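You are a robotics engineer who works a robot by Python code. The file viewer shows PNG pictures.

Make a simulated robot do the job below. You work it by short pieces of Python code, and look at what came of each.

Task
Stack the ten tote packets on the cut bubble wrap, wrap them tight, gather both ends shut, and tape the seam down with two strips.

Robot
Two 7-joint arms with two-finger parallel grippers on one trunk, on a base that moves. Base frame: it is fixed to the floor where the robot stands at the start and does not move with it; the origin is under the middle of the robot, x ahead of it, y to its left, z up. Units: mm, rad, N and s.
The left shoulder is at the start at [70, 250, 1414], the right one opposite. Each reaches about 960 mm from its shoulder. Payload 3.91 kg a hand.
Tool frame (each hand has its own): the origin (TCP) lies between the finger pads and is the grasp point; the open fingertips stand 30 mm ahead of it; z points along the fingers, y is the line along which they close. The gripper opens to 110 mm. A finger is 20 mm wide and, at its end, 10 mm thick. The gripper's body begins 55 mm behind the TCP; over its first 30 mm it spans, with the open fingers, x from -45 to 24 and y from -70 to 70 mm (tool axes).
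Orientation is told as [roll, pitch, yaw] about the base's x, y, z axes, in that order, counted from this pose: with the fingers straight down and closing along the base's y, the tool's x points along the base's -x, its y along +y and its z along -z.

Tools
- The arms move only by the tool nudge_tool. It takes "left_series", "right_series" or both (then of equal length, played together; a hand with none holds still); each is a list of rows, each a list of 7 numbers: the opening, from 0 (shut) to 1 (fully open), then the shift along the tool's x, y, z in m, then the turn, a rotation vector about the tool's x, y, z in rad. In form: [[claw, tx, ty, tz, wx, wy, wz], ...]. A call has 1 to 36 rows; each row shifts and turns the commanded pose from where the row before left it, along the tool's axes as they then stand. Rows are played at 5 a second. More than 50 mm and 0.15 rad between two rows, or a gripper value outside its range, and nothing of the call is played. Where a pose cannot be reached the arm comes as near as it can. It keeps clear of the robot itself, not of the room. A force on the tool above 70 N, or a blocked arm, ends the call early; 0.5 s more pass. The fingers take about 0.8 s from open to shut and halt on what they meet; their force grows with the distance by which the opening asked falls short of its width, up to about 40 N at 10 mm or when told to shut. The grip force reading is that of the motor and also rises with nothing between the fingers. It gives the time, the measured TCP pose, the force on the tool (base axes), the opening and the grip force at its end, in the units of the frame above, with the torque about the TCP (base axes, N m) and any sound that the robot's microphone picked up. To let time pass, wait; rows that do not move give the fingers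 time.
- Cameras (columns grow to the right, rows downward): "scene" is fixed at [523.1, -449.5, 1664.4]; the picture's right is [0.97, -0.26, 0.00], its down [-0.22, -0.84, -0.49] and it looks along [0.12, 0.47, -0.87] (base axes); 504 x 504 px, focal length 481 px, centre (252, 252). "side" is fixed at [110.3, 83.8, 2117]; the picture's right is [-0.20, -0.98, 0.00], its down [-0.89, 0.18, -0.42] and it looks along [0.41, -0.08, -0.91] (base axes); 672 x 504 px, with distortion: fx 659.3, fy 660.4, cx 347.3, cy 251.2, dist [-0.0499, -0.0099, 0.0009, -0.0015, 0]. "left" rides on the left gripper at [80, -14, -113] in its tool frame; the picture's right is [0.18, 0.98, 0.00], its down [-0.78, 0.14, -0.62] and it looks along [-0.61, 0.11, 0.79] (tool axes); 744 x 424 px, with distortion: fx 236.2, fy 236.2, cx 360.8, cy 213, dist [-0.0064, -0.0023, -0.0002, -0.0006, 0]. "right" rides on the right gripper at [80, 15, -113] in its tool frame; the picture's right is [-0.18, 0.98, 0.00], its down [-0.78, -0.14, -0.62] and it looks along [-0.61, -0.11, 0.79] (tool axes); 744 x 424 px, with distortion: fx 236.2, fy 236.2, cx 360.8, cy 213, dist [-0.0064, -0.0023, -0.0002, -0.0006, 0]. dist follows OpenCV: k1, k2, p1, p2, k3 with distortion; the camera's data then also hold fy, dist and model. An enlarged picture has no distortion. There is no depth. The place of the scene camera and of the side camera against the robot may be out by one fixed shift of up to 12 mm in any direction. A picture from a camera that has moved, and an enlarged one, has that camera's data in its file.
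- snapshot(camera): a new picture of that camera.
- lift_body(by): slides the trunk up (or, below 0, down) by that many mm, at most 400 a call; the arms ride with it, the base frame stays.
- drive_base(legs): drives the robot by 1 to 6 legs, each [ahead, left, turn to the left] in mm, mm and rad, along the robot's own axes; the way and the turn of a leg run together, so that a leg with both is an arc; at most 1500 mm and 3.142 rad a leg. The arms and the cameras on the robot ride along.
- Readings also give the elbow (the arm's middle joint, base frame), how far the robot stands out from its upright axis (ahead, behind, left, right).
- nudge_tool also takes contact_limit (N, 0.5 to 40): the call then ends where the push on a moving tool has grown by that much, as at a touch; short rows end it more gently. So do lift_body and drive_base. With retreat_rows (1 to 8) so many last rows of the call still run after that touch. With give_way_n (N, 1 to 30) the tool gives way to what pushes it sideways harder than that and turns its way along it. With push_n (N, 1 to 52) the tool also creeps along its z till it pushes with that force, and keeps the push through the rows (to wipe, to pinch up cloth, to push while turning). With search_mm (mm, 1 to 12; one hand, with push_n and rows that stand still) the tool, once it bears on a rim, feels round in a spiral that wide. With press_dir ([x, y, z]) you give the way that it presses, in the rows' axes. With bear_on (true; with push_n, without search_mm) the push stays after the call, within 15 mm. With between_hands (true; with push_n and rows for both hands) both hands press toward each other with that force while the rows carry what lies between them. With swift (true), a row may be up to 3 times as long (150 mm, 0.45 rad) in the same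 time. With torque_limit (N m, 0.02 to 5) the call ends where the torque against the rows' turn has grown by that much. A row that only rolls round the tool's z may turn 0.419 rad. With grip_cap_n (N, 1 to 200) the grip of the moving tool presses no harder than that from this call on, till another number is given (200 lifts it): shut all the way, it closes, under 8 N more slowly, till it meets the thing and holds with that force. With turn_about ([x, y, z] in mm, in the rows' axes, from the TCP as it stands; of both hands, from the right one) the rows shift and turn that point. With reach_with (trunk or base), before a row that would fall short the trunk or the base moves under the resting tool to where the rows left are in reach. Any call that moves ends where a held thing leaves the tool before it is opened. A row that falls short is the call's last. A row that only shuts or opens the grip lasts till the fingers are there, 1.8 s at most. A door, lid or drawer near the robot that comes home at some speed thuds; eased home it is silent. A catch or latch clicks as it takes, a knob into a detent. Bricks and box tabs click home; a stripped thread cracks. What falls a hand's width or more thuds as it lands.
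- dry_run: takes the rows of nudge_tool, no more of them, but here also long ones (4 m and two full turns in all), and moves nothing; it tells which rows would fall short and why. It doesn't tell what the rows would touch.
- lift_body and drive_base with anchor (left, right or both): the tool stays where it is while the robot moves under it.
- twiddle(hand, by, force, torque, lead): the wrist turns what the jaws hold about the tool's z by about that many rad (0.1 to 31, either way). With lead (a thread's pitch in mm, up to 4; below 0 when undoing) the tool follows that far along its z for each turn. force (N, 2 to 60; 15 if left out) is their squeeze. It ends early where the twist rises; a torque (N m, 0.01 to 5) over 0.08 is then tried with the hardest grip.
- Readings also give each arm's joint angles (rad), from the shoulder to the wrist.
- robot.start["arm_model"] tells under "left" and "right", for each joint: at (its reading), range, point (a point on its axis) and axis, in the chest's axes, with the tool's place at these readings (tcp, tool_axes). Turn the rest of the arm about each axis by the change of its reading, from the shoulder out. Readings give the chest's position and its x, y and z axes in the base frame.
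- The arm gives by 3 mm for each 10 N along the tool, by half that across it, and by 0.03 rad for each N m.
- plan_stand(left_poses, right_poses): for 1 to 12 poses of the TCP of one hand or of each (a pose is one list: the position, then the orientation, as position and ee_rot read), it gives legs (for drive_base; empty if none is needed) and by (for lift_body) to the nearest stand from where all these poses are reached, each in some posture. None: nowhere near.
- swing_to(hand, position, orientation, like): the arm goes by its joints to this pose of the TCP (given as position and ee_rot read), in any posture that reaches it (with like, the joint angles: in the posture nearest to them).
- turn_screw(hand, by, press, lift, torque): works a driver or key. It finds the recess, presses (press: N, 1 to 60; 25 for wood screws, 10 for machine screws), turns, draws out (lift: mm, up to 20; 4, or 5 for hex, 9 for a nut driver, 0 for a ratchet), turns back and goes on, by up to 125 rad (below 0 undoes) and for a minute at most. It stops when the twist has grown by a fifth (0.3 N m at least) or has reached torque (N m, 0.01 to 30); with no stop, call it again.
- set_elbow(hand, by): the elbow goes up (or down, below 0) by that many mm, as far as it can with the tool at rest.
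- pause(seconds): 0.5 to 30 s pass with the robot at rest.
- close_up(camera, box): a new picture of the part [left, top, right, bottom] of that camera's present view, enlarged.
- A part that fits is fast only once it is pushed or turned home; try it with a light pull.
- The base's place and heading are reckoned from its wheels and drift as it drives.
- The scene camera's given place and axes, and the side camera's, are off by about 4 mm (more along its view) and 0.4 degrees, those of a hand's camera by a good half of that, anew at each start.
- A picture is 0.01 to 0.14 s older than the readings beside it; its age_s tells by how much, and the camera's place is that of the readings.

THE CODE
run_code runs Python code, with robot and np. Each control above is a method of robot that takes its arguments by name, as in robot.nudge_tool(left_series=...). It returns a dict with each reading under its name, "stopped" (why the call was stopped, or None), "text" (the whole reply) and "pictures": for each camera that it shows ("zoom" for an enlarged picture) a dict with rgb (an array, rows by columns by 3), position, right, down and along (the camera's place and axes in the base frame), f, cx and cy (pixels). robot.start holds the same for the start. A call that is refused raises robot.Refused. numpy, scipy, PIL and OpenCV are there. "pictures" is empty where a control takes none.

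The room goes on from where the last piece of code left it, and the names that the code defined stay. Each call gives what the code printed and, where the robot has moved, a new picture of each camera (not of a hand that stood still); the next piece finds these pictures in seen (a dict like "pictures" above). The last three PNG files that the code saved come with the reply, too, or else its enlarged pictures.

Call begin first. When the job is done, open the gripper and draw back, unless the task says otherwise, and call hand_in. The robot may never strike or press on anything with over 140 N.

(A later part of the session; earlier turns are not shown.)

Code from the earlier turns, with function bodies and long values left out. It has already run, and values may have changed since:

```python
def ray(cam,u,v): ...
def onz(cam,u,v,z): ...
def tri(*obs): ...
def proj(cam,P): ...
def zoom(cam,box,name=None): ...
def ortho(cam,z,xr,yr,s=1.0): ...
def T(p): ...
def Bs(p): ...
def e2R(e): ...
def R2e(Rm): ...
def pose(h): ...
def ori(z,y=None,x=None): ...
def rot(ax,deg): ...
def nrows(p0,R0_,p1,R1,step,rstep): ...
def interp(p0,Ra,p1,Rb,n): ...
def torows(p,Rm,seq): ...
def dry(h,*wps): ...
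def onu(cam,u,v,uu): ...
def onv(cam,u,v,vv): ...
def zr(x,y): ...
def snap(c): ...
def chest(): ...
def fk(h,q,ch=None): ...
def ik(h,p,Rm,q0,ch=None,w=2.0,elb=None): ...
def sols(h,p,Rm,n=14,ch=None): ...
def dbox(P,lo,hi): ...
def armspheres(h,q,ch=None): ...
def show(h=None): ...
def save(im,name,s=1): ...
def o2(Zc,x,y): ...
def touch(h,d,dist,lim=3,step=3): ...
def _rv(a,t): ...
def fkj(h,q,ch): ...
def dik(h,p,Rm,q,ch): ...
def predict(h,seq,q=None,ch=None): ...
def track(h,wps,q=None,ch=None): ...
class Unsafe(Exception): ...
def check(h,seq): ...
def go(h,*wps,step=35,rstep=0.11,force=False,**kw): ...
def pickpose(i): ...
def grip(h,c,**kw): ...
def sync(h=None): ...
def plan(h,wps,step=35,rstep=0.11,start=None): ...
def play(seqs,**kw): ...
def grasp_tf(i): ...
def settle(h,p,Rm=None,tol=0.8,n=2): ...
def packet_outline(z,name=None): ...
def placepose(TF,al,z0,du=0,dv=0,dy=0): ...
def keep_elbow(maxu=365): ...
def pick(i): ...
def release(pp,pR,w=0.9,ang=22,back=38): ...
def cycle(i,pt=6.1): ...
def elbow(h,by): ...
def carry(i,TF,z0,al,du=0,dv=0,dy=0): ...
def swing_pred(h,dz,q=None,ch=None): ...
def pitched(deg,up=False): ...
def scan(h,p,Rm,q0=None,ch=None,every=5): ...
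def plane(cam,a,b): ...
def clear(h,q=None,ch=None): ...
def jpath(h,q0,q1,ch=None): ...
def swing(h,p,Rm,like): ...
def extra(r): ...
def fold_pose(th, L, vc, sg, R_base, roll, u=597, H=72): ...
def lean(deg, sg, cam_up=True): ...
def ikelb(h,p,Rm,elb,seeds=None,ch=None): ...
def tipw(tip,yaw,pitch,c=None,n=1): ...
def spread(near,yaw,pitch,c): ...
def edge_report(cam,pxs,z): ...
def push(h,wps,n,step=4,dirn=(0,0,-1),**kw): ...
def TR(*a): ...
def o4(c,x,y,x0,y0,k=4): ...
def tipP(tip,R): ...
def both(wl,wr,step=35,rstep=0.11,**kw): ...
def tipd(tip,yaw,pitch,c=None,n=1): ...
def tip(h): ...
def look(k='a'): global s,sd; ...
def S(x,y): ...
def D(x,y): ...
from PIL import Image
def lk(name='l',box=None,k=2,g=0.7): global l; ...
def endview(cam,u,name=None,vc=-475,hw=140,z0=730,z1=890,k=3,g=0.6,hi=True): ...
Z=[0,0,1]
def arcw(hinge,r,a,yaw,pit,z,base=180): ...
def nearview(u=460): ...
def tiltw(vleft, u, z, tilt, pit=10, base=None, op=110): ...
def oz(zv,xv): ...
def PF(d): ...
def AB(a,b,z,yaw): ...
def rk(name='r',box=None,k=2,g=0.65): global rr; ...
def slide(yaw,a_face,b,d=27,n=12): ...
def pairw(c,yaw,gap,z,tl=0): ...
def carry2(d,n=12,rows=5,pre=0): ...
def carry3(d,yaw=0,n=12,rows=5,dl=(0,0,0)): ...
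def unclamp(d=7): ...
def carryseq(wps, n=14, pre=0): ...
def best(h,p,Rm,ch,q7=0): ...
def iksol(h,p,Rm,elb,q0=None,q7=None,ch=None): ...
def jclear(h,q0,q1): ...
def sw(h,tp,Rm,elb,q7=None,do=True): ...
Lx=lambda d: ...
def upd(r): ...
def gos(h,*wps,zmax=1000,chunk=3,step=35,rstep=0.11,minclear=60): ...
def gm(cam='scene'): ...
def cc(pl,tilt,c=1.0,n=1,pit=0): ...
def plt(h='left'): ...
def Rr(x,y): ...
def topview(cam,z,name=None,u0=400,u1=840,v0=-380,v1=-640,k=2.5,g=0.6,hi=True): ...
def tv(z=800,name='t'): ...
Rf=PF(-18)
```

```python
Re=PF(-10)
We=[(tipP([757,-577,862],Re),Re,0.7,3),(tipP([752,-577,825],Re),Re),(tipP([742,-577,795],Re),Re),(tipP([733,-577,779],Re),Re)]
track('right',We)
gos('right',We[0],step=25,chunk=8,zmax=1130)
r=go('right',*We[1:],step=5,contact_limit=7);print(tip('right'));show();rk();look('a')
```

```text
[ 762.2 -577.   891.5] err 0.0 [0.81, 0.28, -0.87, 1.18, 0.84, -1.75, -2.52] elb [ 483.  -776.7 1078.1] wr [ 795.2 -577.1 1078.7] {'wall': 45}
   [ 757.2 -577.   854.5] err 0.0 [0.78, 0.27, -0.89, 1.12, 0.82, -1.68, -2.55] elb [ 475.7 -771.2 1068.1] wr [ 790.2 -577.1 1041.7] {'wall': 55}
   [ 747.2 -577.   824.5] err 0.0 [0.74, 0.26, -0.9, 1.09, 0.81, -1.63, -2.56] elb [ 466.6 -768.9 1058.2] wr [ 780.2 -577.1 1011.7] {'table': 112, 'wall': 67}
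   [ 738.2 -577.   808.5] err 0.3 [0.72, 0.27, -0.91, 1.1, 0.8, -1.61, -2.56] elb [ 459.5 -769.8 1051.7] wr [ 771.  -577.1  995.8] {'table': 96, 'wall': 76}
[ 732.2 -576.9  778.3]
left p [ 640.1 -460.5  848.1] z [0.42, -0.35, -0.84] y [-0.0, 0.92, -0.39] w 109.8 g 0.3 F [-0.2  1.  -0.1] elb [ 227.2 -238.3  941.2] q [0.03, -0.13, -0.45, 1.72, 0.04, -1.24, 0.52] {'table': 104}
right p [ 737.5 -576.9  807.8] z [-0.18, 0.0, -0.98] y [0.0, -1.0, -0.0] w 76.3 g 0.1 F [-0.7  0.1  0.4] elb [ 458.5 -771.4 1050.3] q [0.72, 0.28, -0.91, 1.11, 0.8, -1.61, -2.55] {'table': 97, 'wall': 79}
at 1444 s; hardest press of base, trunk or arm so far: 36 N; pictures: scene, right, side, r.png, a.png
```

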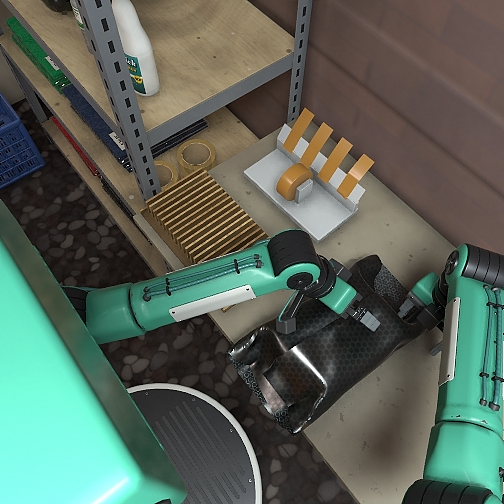

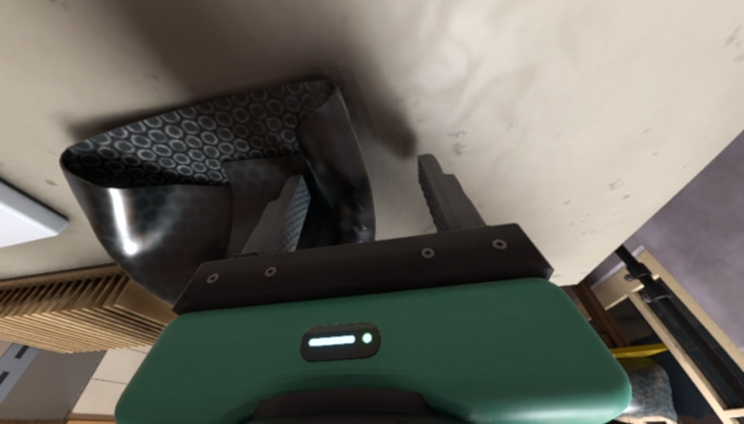

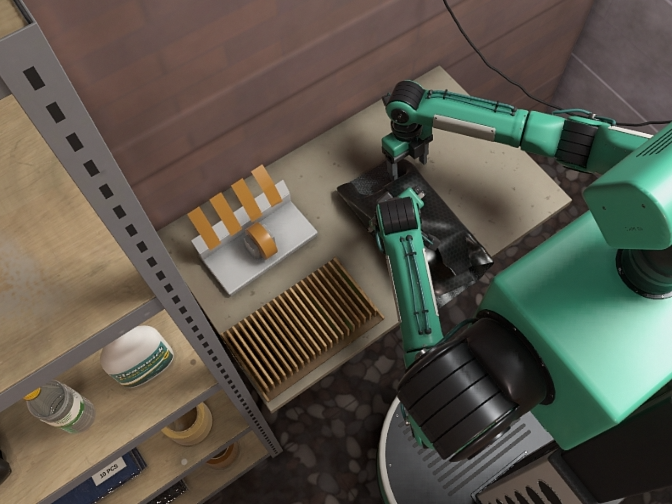

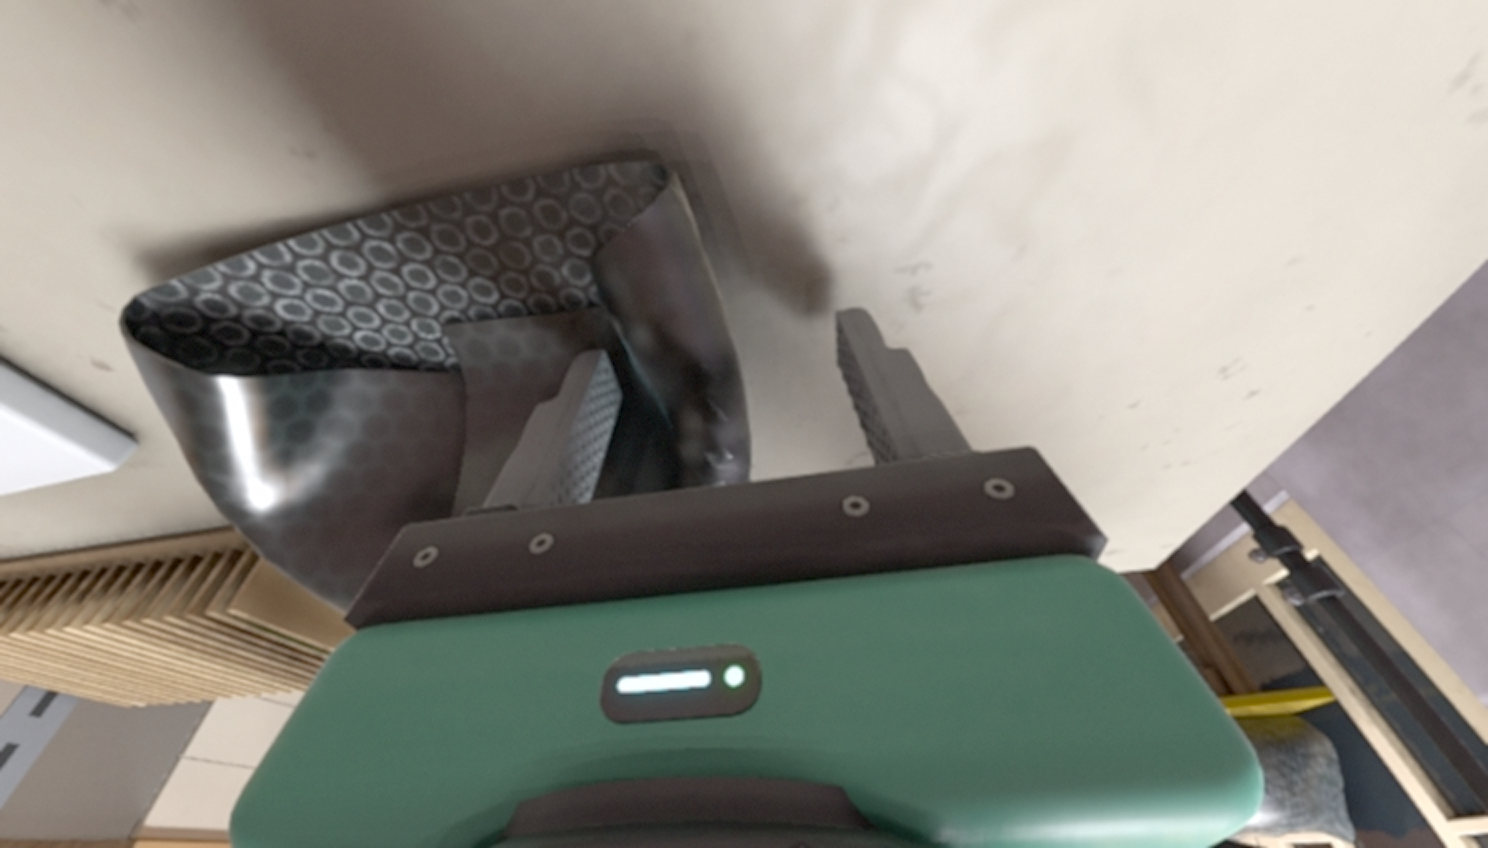

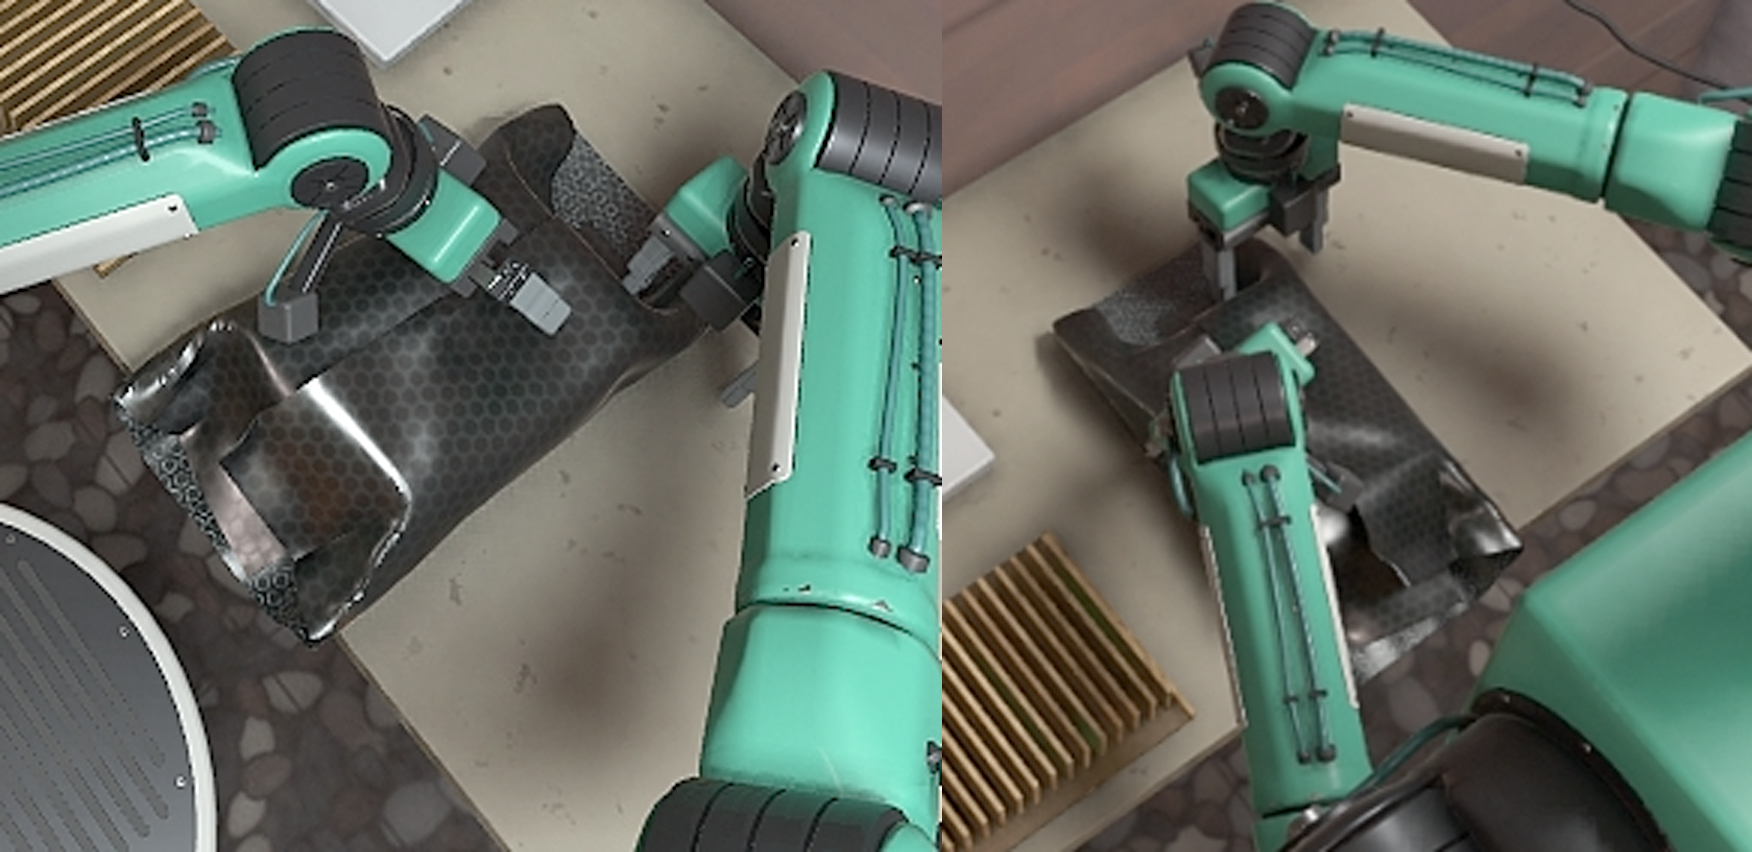

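```python
go('right',(tipP([733,-560,778],Re),Re,0.3,3),(tipP([733,-556,778],Re),Re,0.0,3),(None,None,0,3),step=10);show('right');rk();Image.open('r.png').save('r0.png')
go('right',(None,None,0.25,3),(tipP([756,-552,776],Re),Re,0.3,3),step=10);rk();look('a')
```

```text
right p [ 739.  -556.9  809. ] z [-0.18, -0.0, -0.98] y [0.0, -1.0, 0.0] w 6.4 g 15.9 F [-0.8 -0.4  0.9] elb [ 460.8 -758.7 1054.1] q [0.73, 0.24, -0.92, 1.09, 0.79, -1.61, -2.53] {'table': 97, 'wall': 78}
at 1453 s; hardest press of base, trunk or arm so far: 36 N; pictures: scene, right, side, r0.png, r.png, a.png
```

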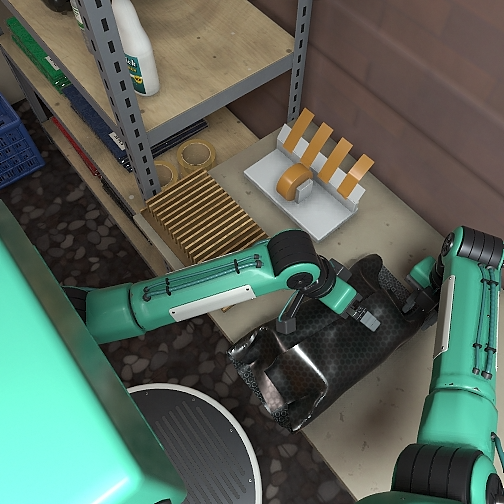

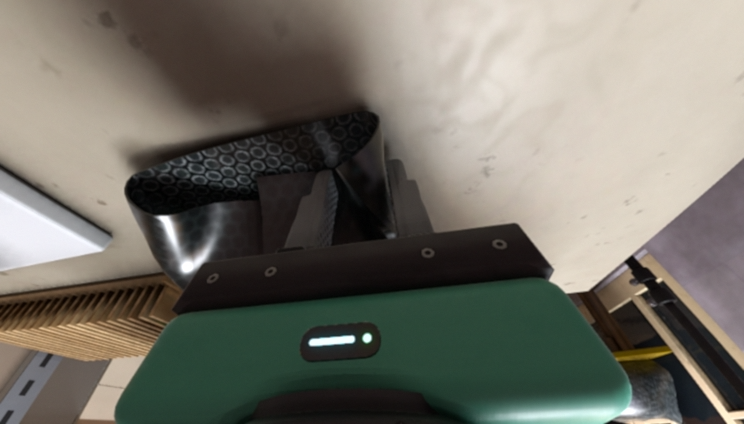

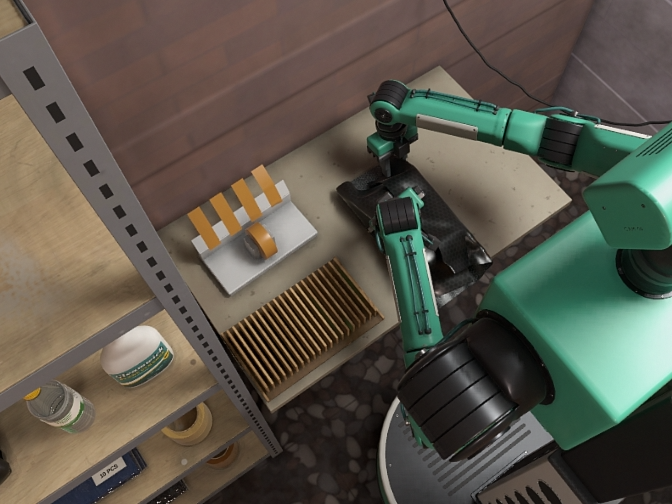

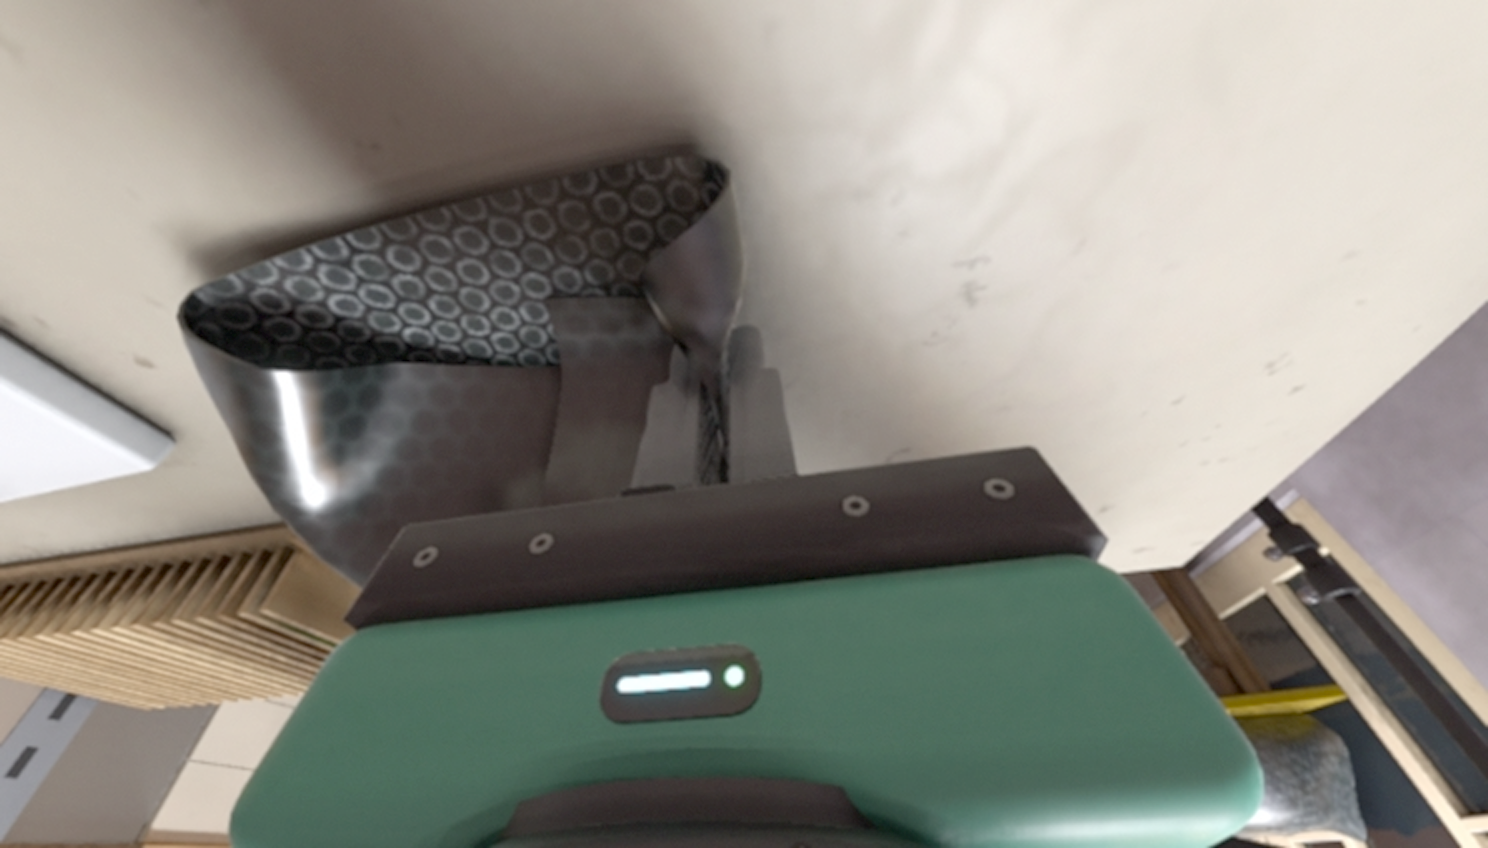

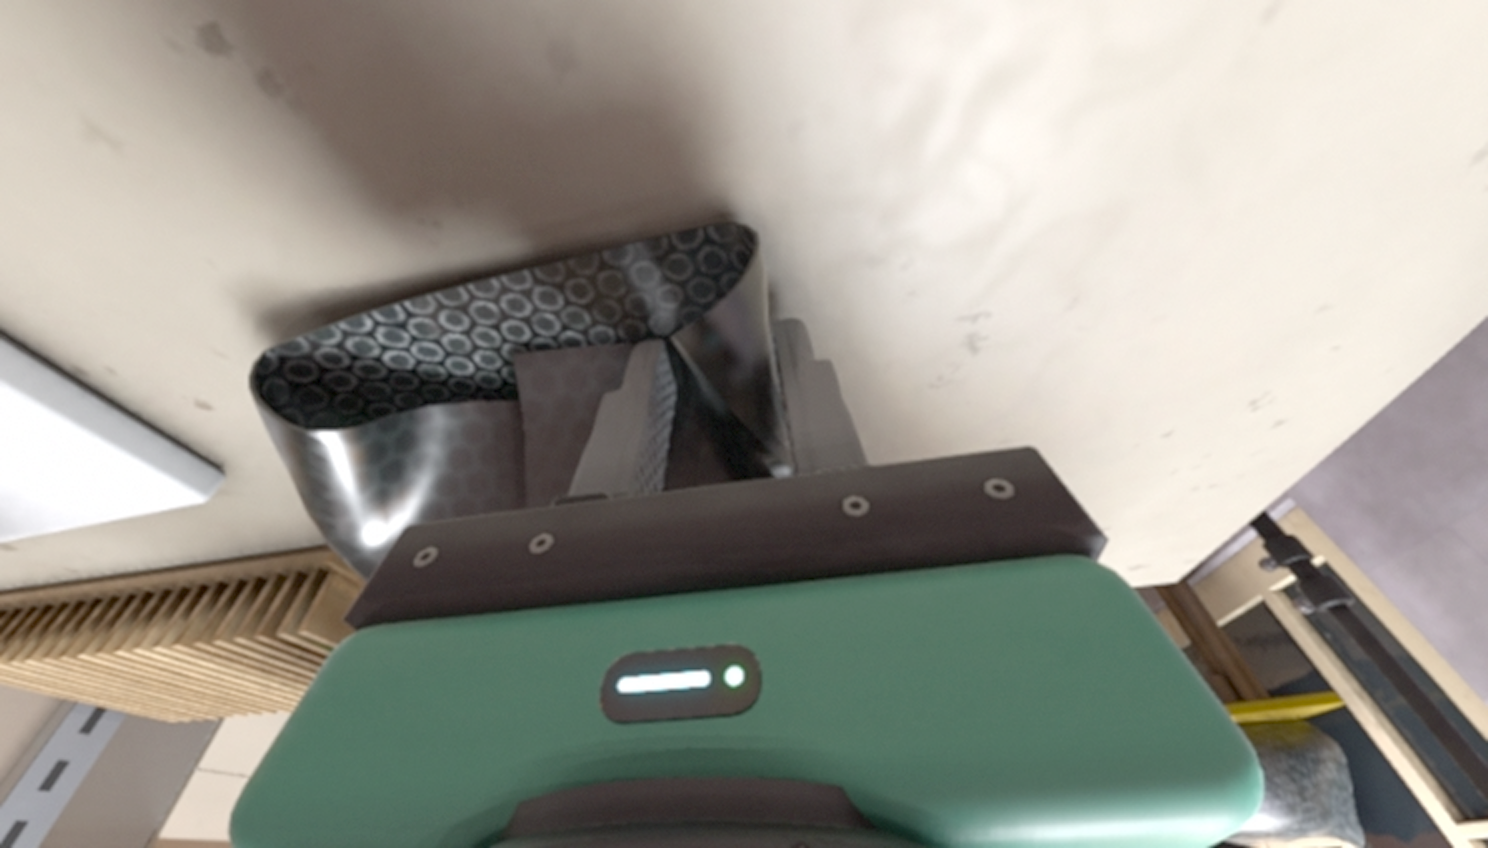

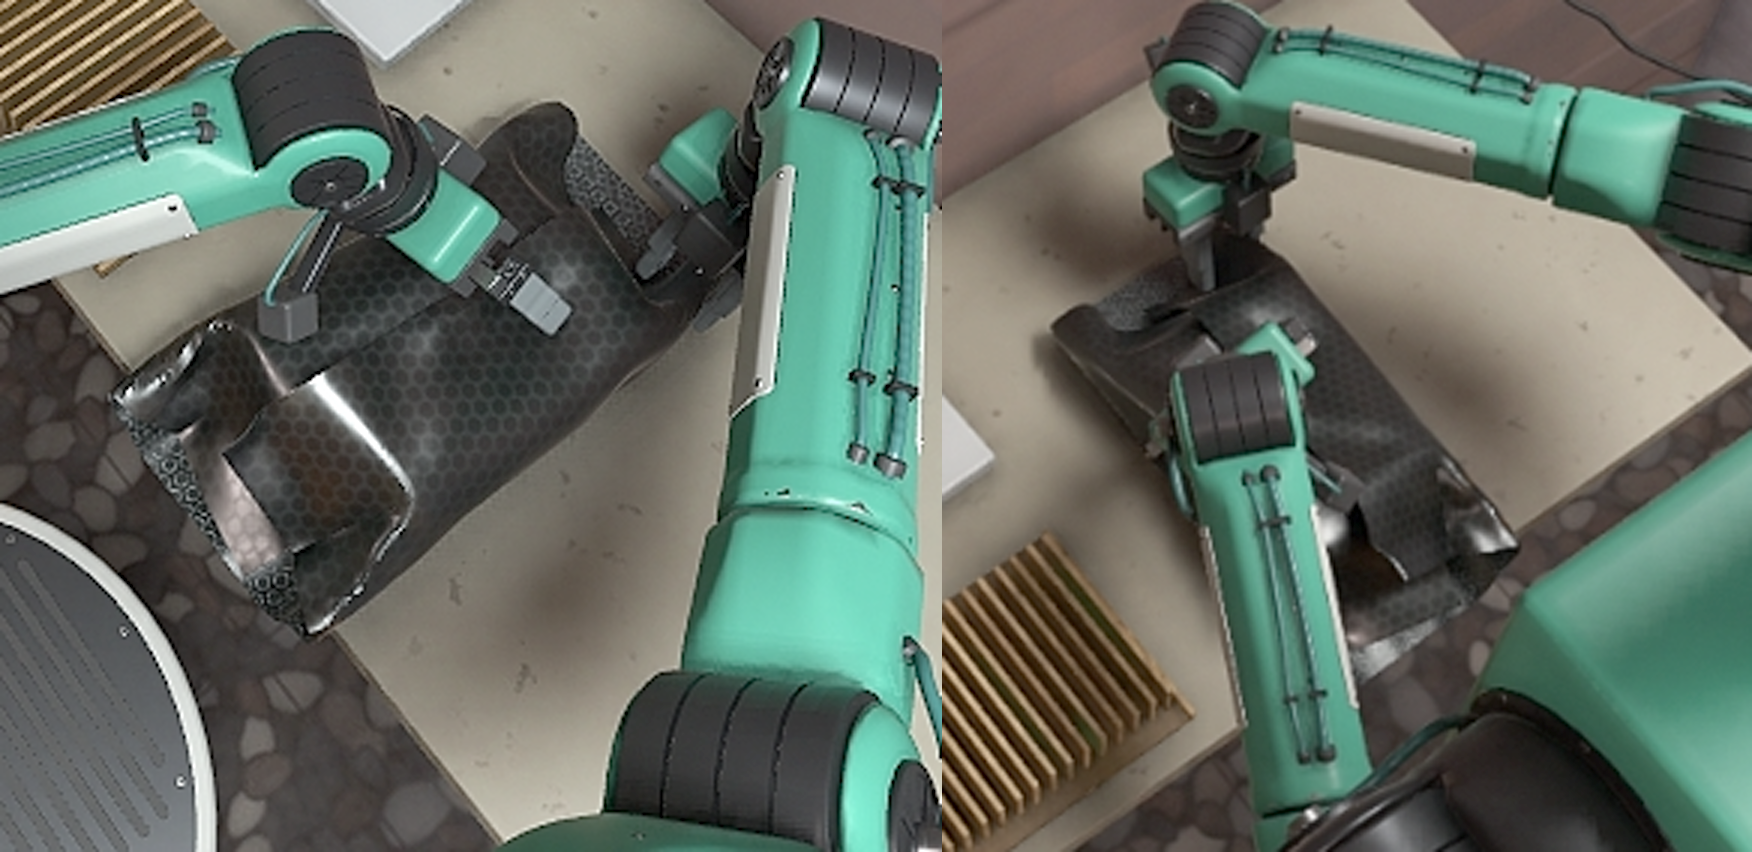

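```python
def arcf(hinge,r,a,yaw,pit,z):
    t=np.radians(a);R=rot(Z,yaw)@PF(pit);return (tipP([hinge[0]+r*np.cos(t),hinge[1]+r*np.sin(t),z],R),R)
hR=(708,-566)
Wa=[arcf(hR,49,30,10,-10,778),arcf(hR,49,45,18,-10,779),arcf(hR,50,60,22,-10,779)]
track('right',Wa)
go('right',(tipP([755,-553,776],Re),Re,0.0,3),step=10);grip('right',0);show('right');rk();Image.open('r.png').save('r0.png')
r=go('right',*Wa,step=5,rstep=0.06);show();rk();look('a')
```

```text
[ 755.6 -540.6  807.5] err 0.2 [0.79, 0.17, -0.97, 0.96, 0.79, -1.58, -2.71] elb [ 482.5 -732.7 1064.3] wr [ 788.1 -535.   994.7] {'table': 95, 'wall': 57}
   [ 747.6 -529.7  808.5] err 0.1 [0.79, 0.17, -1.01, 0.99, 0.79, -1.59, -2.8] elb [ 482.4 -731.1 1063.9] wr [ 779.  -519.7  995.6] {'table': 95, 'wall': 62}
   [ 737.8 -520.7  808.5] err 0.0 [0.78, 0.17, -1.03, 1.03, 0.79, -1.6, -2.83] elb [ 479.8 -731.4 1061.2] wr [ 768.4 -508.5  995.7] {'table': 96, 'wall': 78}
right p [ 759.7 -554.6  805.4] z [-0.17, 0.0, -0.99] y [-0.0, -1.0, 0.0] w 5.7 g 36.7 F [-0.6 -0.5  0.2] elb [ 476.6 -742.6 1061.8] q [0.77, 0.2, -0.92, 0.98, 0.79, -1.57, -2.57] {'table': 94, 'wall': 58}
left p [ 640.  -460.3  848.1] z [0.42, -0.35, -0.84] y [-0.0, 0.92, -0.39] w 109.7 g 0.2 F [-0.5  0.8  0.6] elb [ 227.2 -238.3  941.2] q [0.03, -0.13, -0.45, 1.72, 0.04, -1.24, 0.52] {'table': 105}
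right p [ 737.7 -520.3  807.6] z [-0.16, -0.06, -0.99] y [0.38, -0.93, -0.0] w 5.6 g 37.0 F [-0.7 -0.   0.2] elb [ 474.8 -733.5 1059.4] q [0.78, 0.18, -1.03, 1.06, 0.79, -1.6, -2.83] {'table': 98, 'wall': 82}
at 1457 s; hardest press of base, trunk or arm so far: 36 N; pictures: scene, right, side, r0.png, r.png, a.png
```

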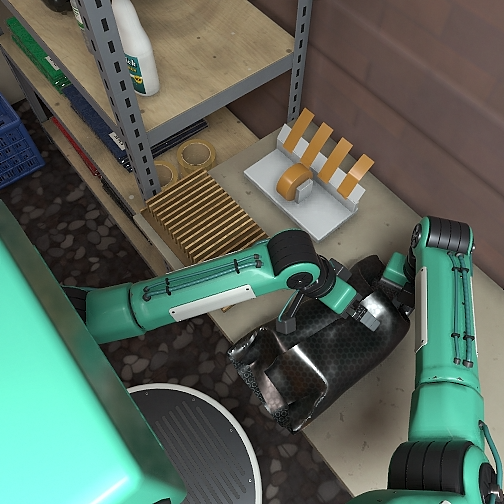

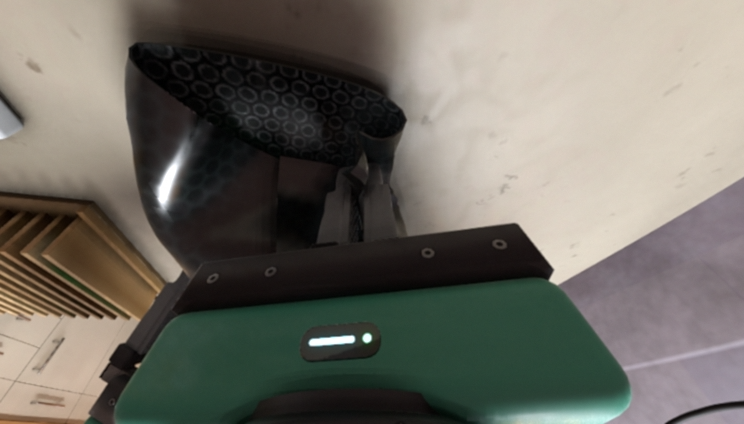

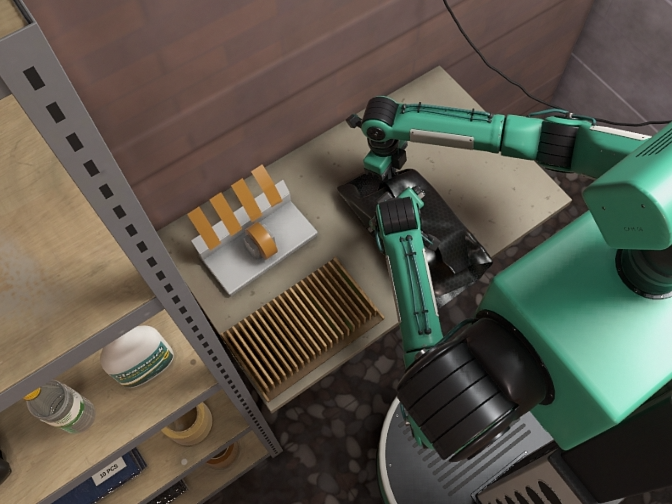

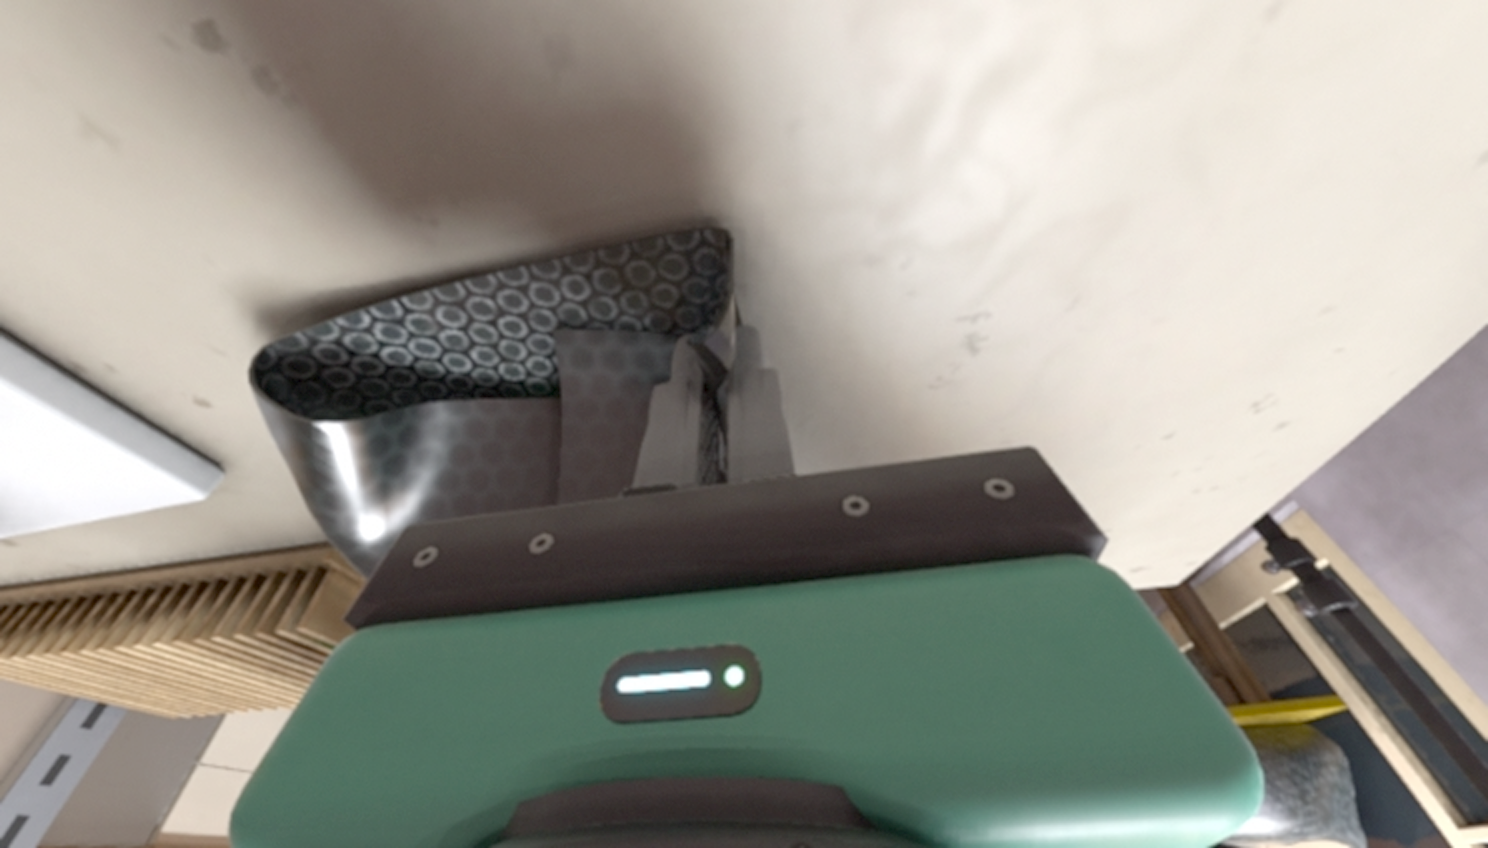

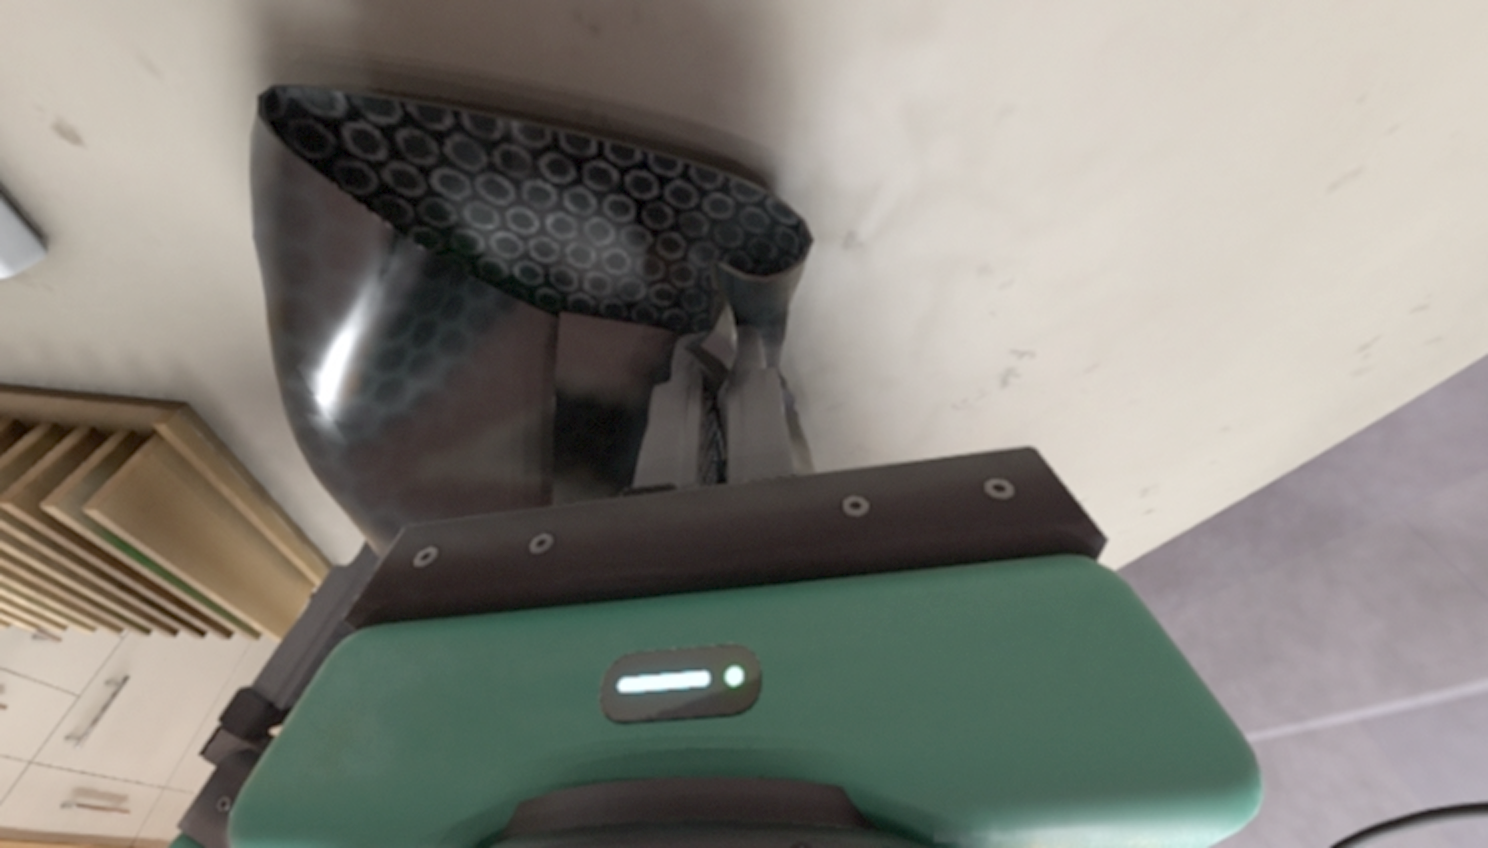

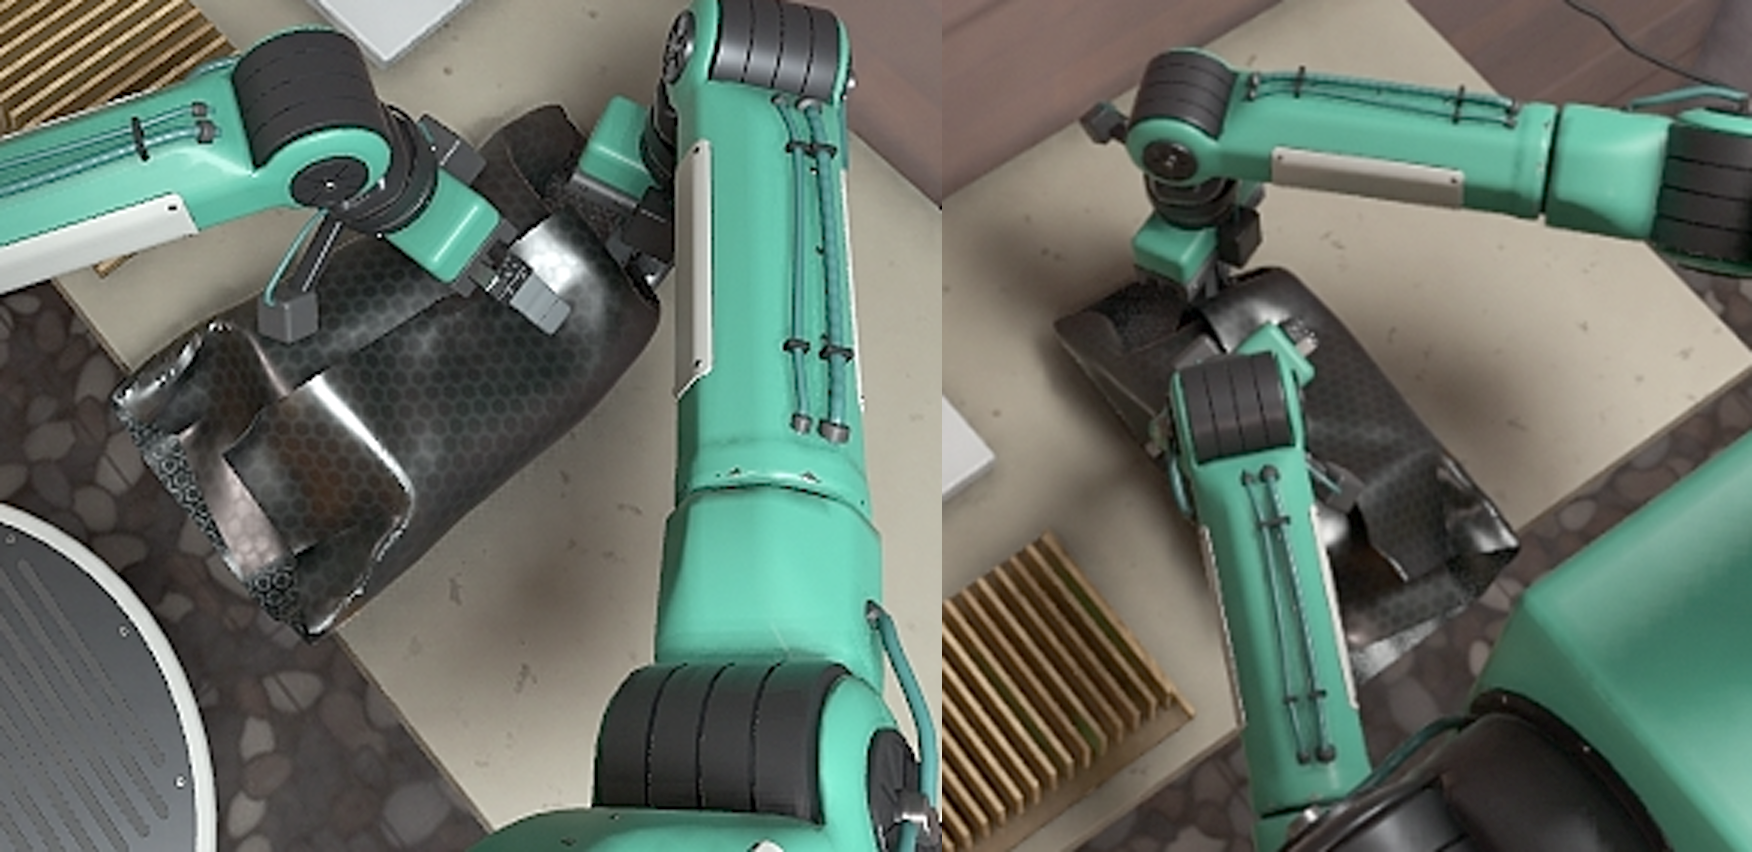

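```python
Rg=rot(Z,24)@PF(-10)
go('right',(tipP([728,-512,779],Rg),Rg),step=4);show('right')
r=touch('right',(0,0,-1),10,lim=8,step=2);print(tip('right'));show('right');rk();Image.open('r.png').save('r0.png')
p=tip('right')
go('right',(tipP(p+[0,0,2],Rg),Rg,0.16,2),step=4)
go('right',(tipP([738,-514,815],Rg),Rg),(tipP([752,-505,865],PF(-15)),PF(-15)),step=12);rk();look('a');show()
```

```text
right p [ 733.8 -508.5  809. ] z [-0.15, -0.07, -0.99] y [0.4, -0.92, 0.0] w 5.6 g 37.4 F [-0.2 -0.8 -0.4] elb [ 477.8 -728.6 1060.6] q [0.78, 0.17, -1.04, 1.06, 0.78, -1.61, -2.83] {'table': 99, 'wall': 86}
[ 729.4 -511.2  770.7]
right p [ 734.  -509.   800.3] z [-0.16, -0.07, -0.99] y [0.4, -0.92, 0.0] w 5.7 g 36.5 F [-0.2 -0.2  2. ] elb [ 477.2 -722.7 1059.3] q [0.77, 0.16, -1.05, 1.03, 0.78, -1.58, -2.84] {'table': 89, 'wall': 86}
left p [ 640.2 -460.2  848. ] z [0.42, -0.35, -0.84] y [-0.0, 0.92, -0.39] w 109.8 g 0.4 F [-0.2 -1.   0.2] elb [ 227.4 -239.6  940.4] q [0.03, -0.13, -0.45, 1.72, 0.04, -1.24, 0.52] {'table': 105}
right p [ 758.1 -504.7  893.8] z [-0.25, 0.0, -0.97] y [-0.0, -1.0, -0.0] w 17.5 g 0.0 F [-0.4 -0.6 -0.2] elb [ 499.1 -715.1 1078.2] q [0.84, 0.14, -0.87, 1.07, 0.84, -1.81, -2.48] {'wall': 51}
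at 1462 s; hardest press of base, trunk or arm so far: 36 N; pictures: scene, right, side, r0.png, r.png, a.png
```

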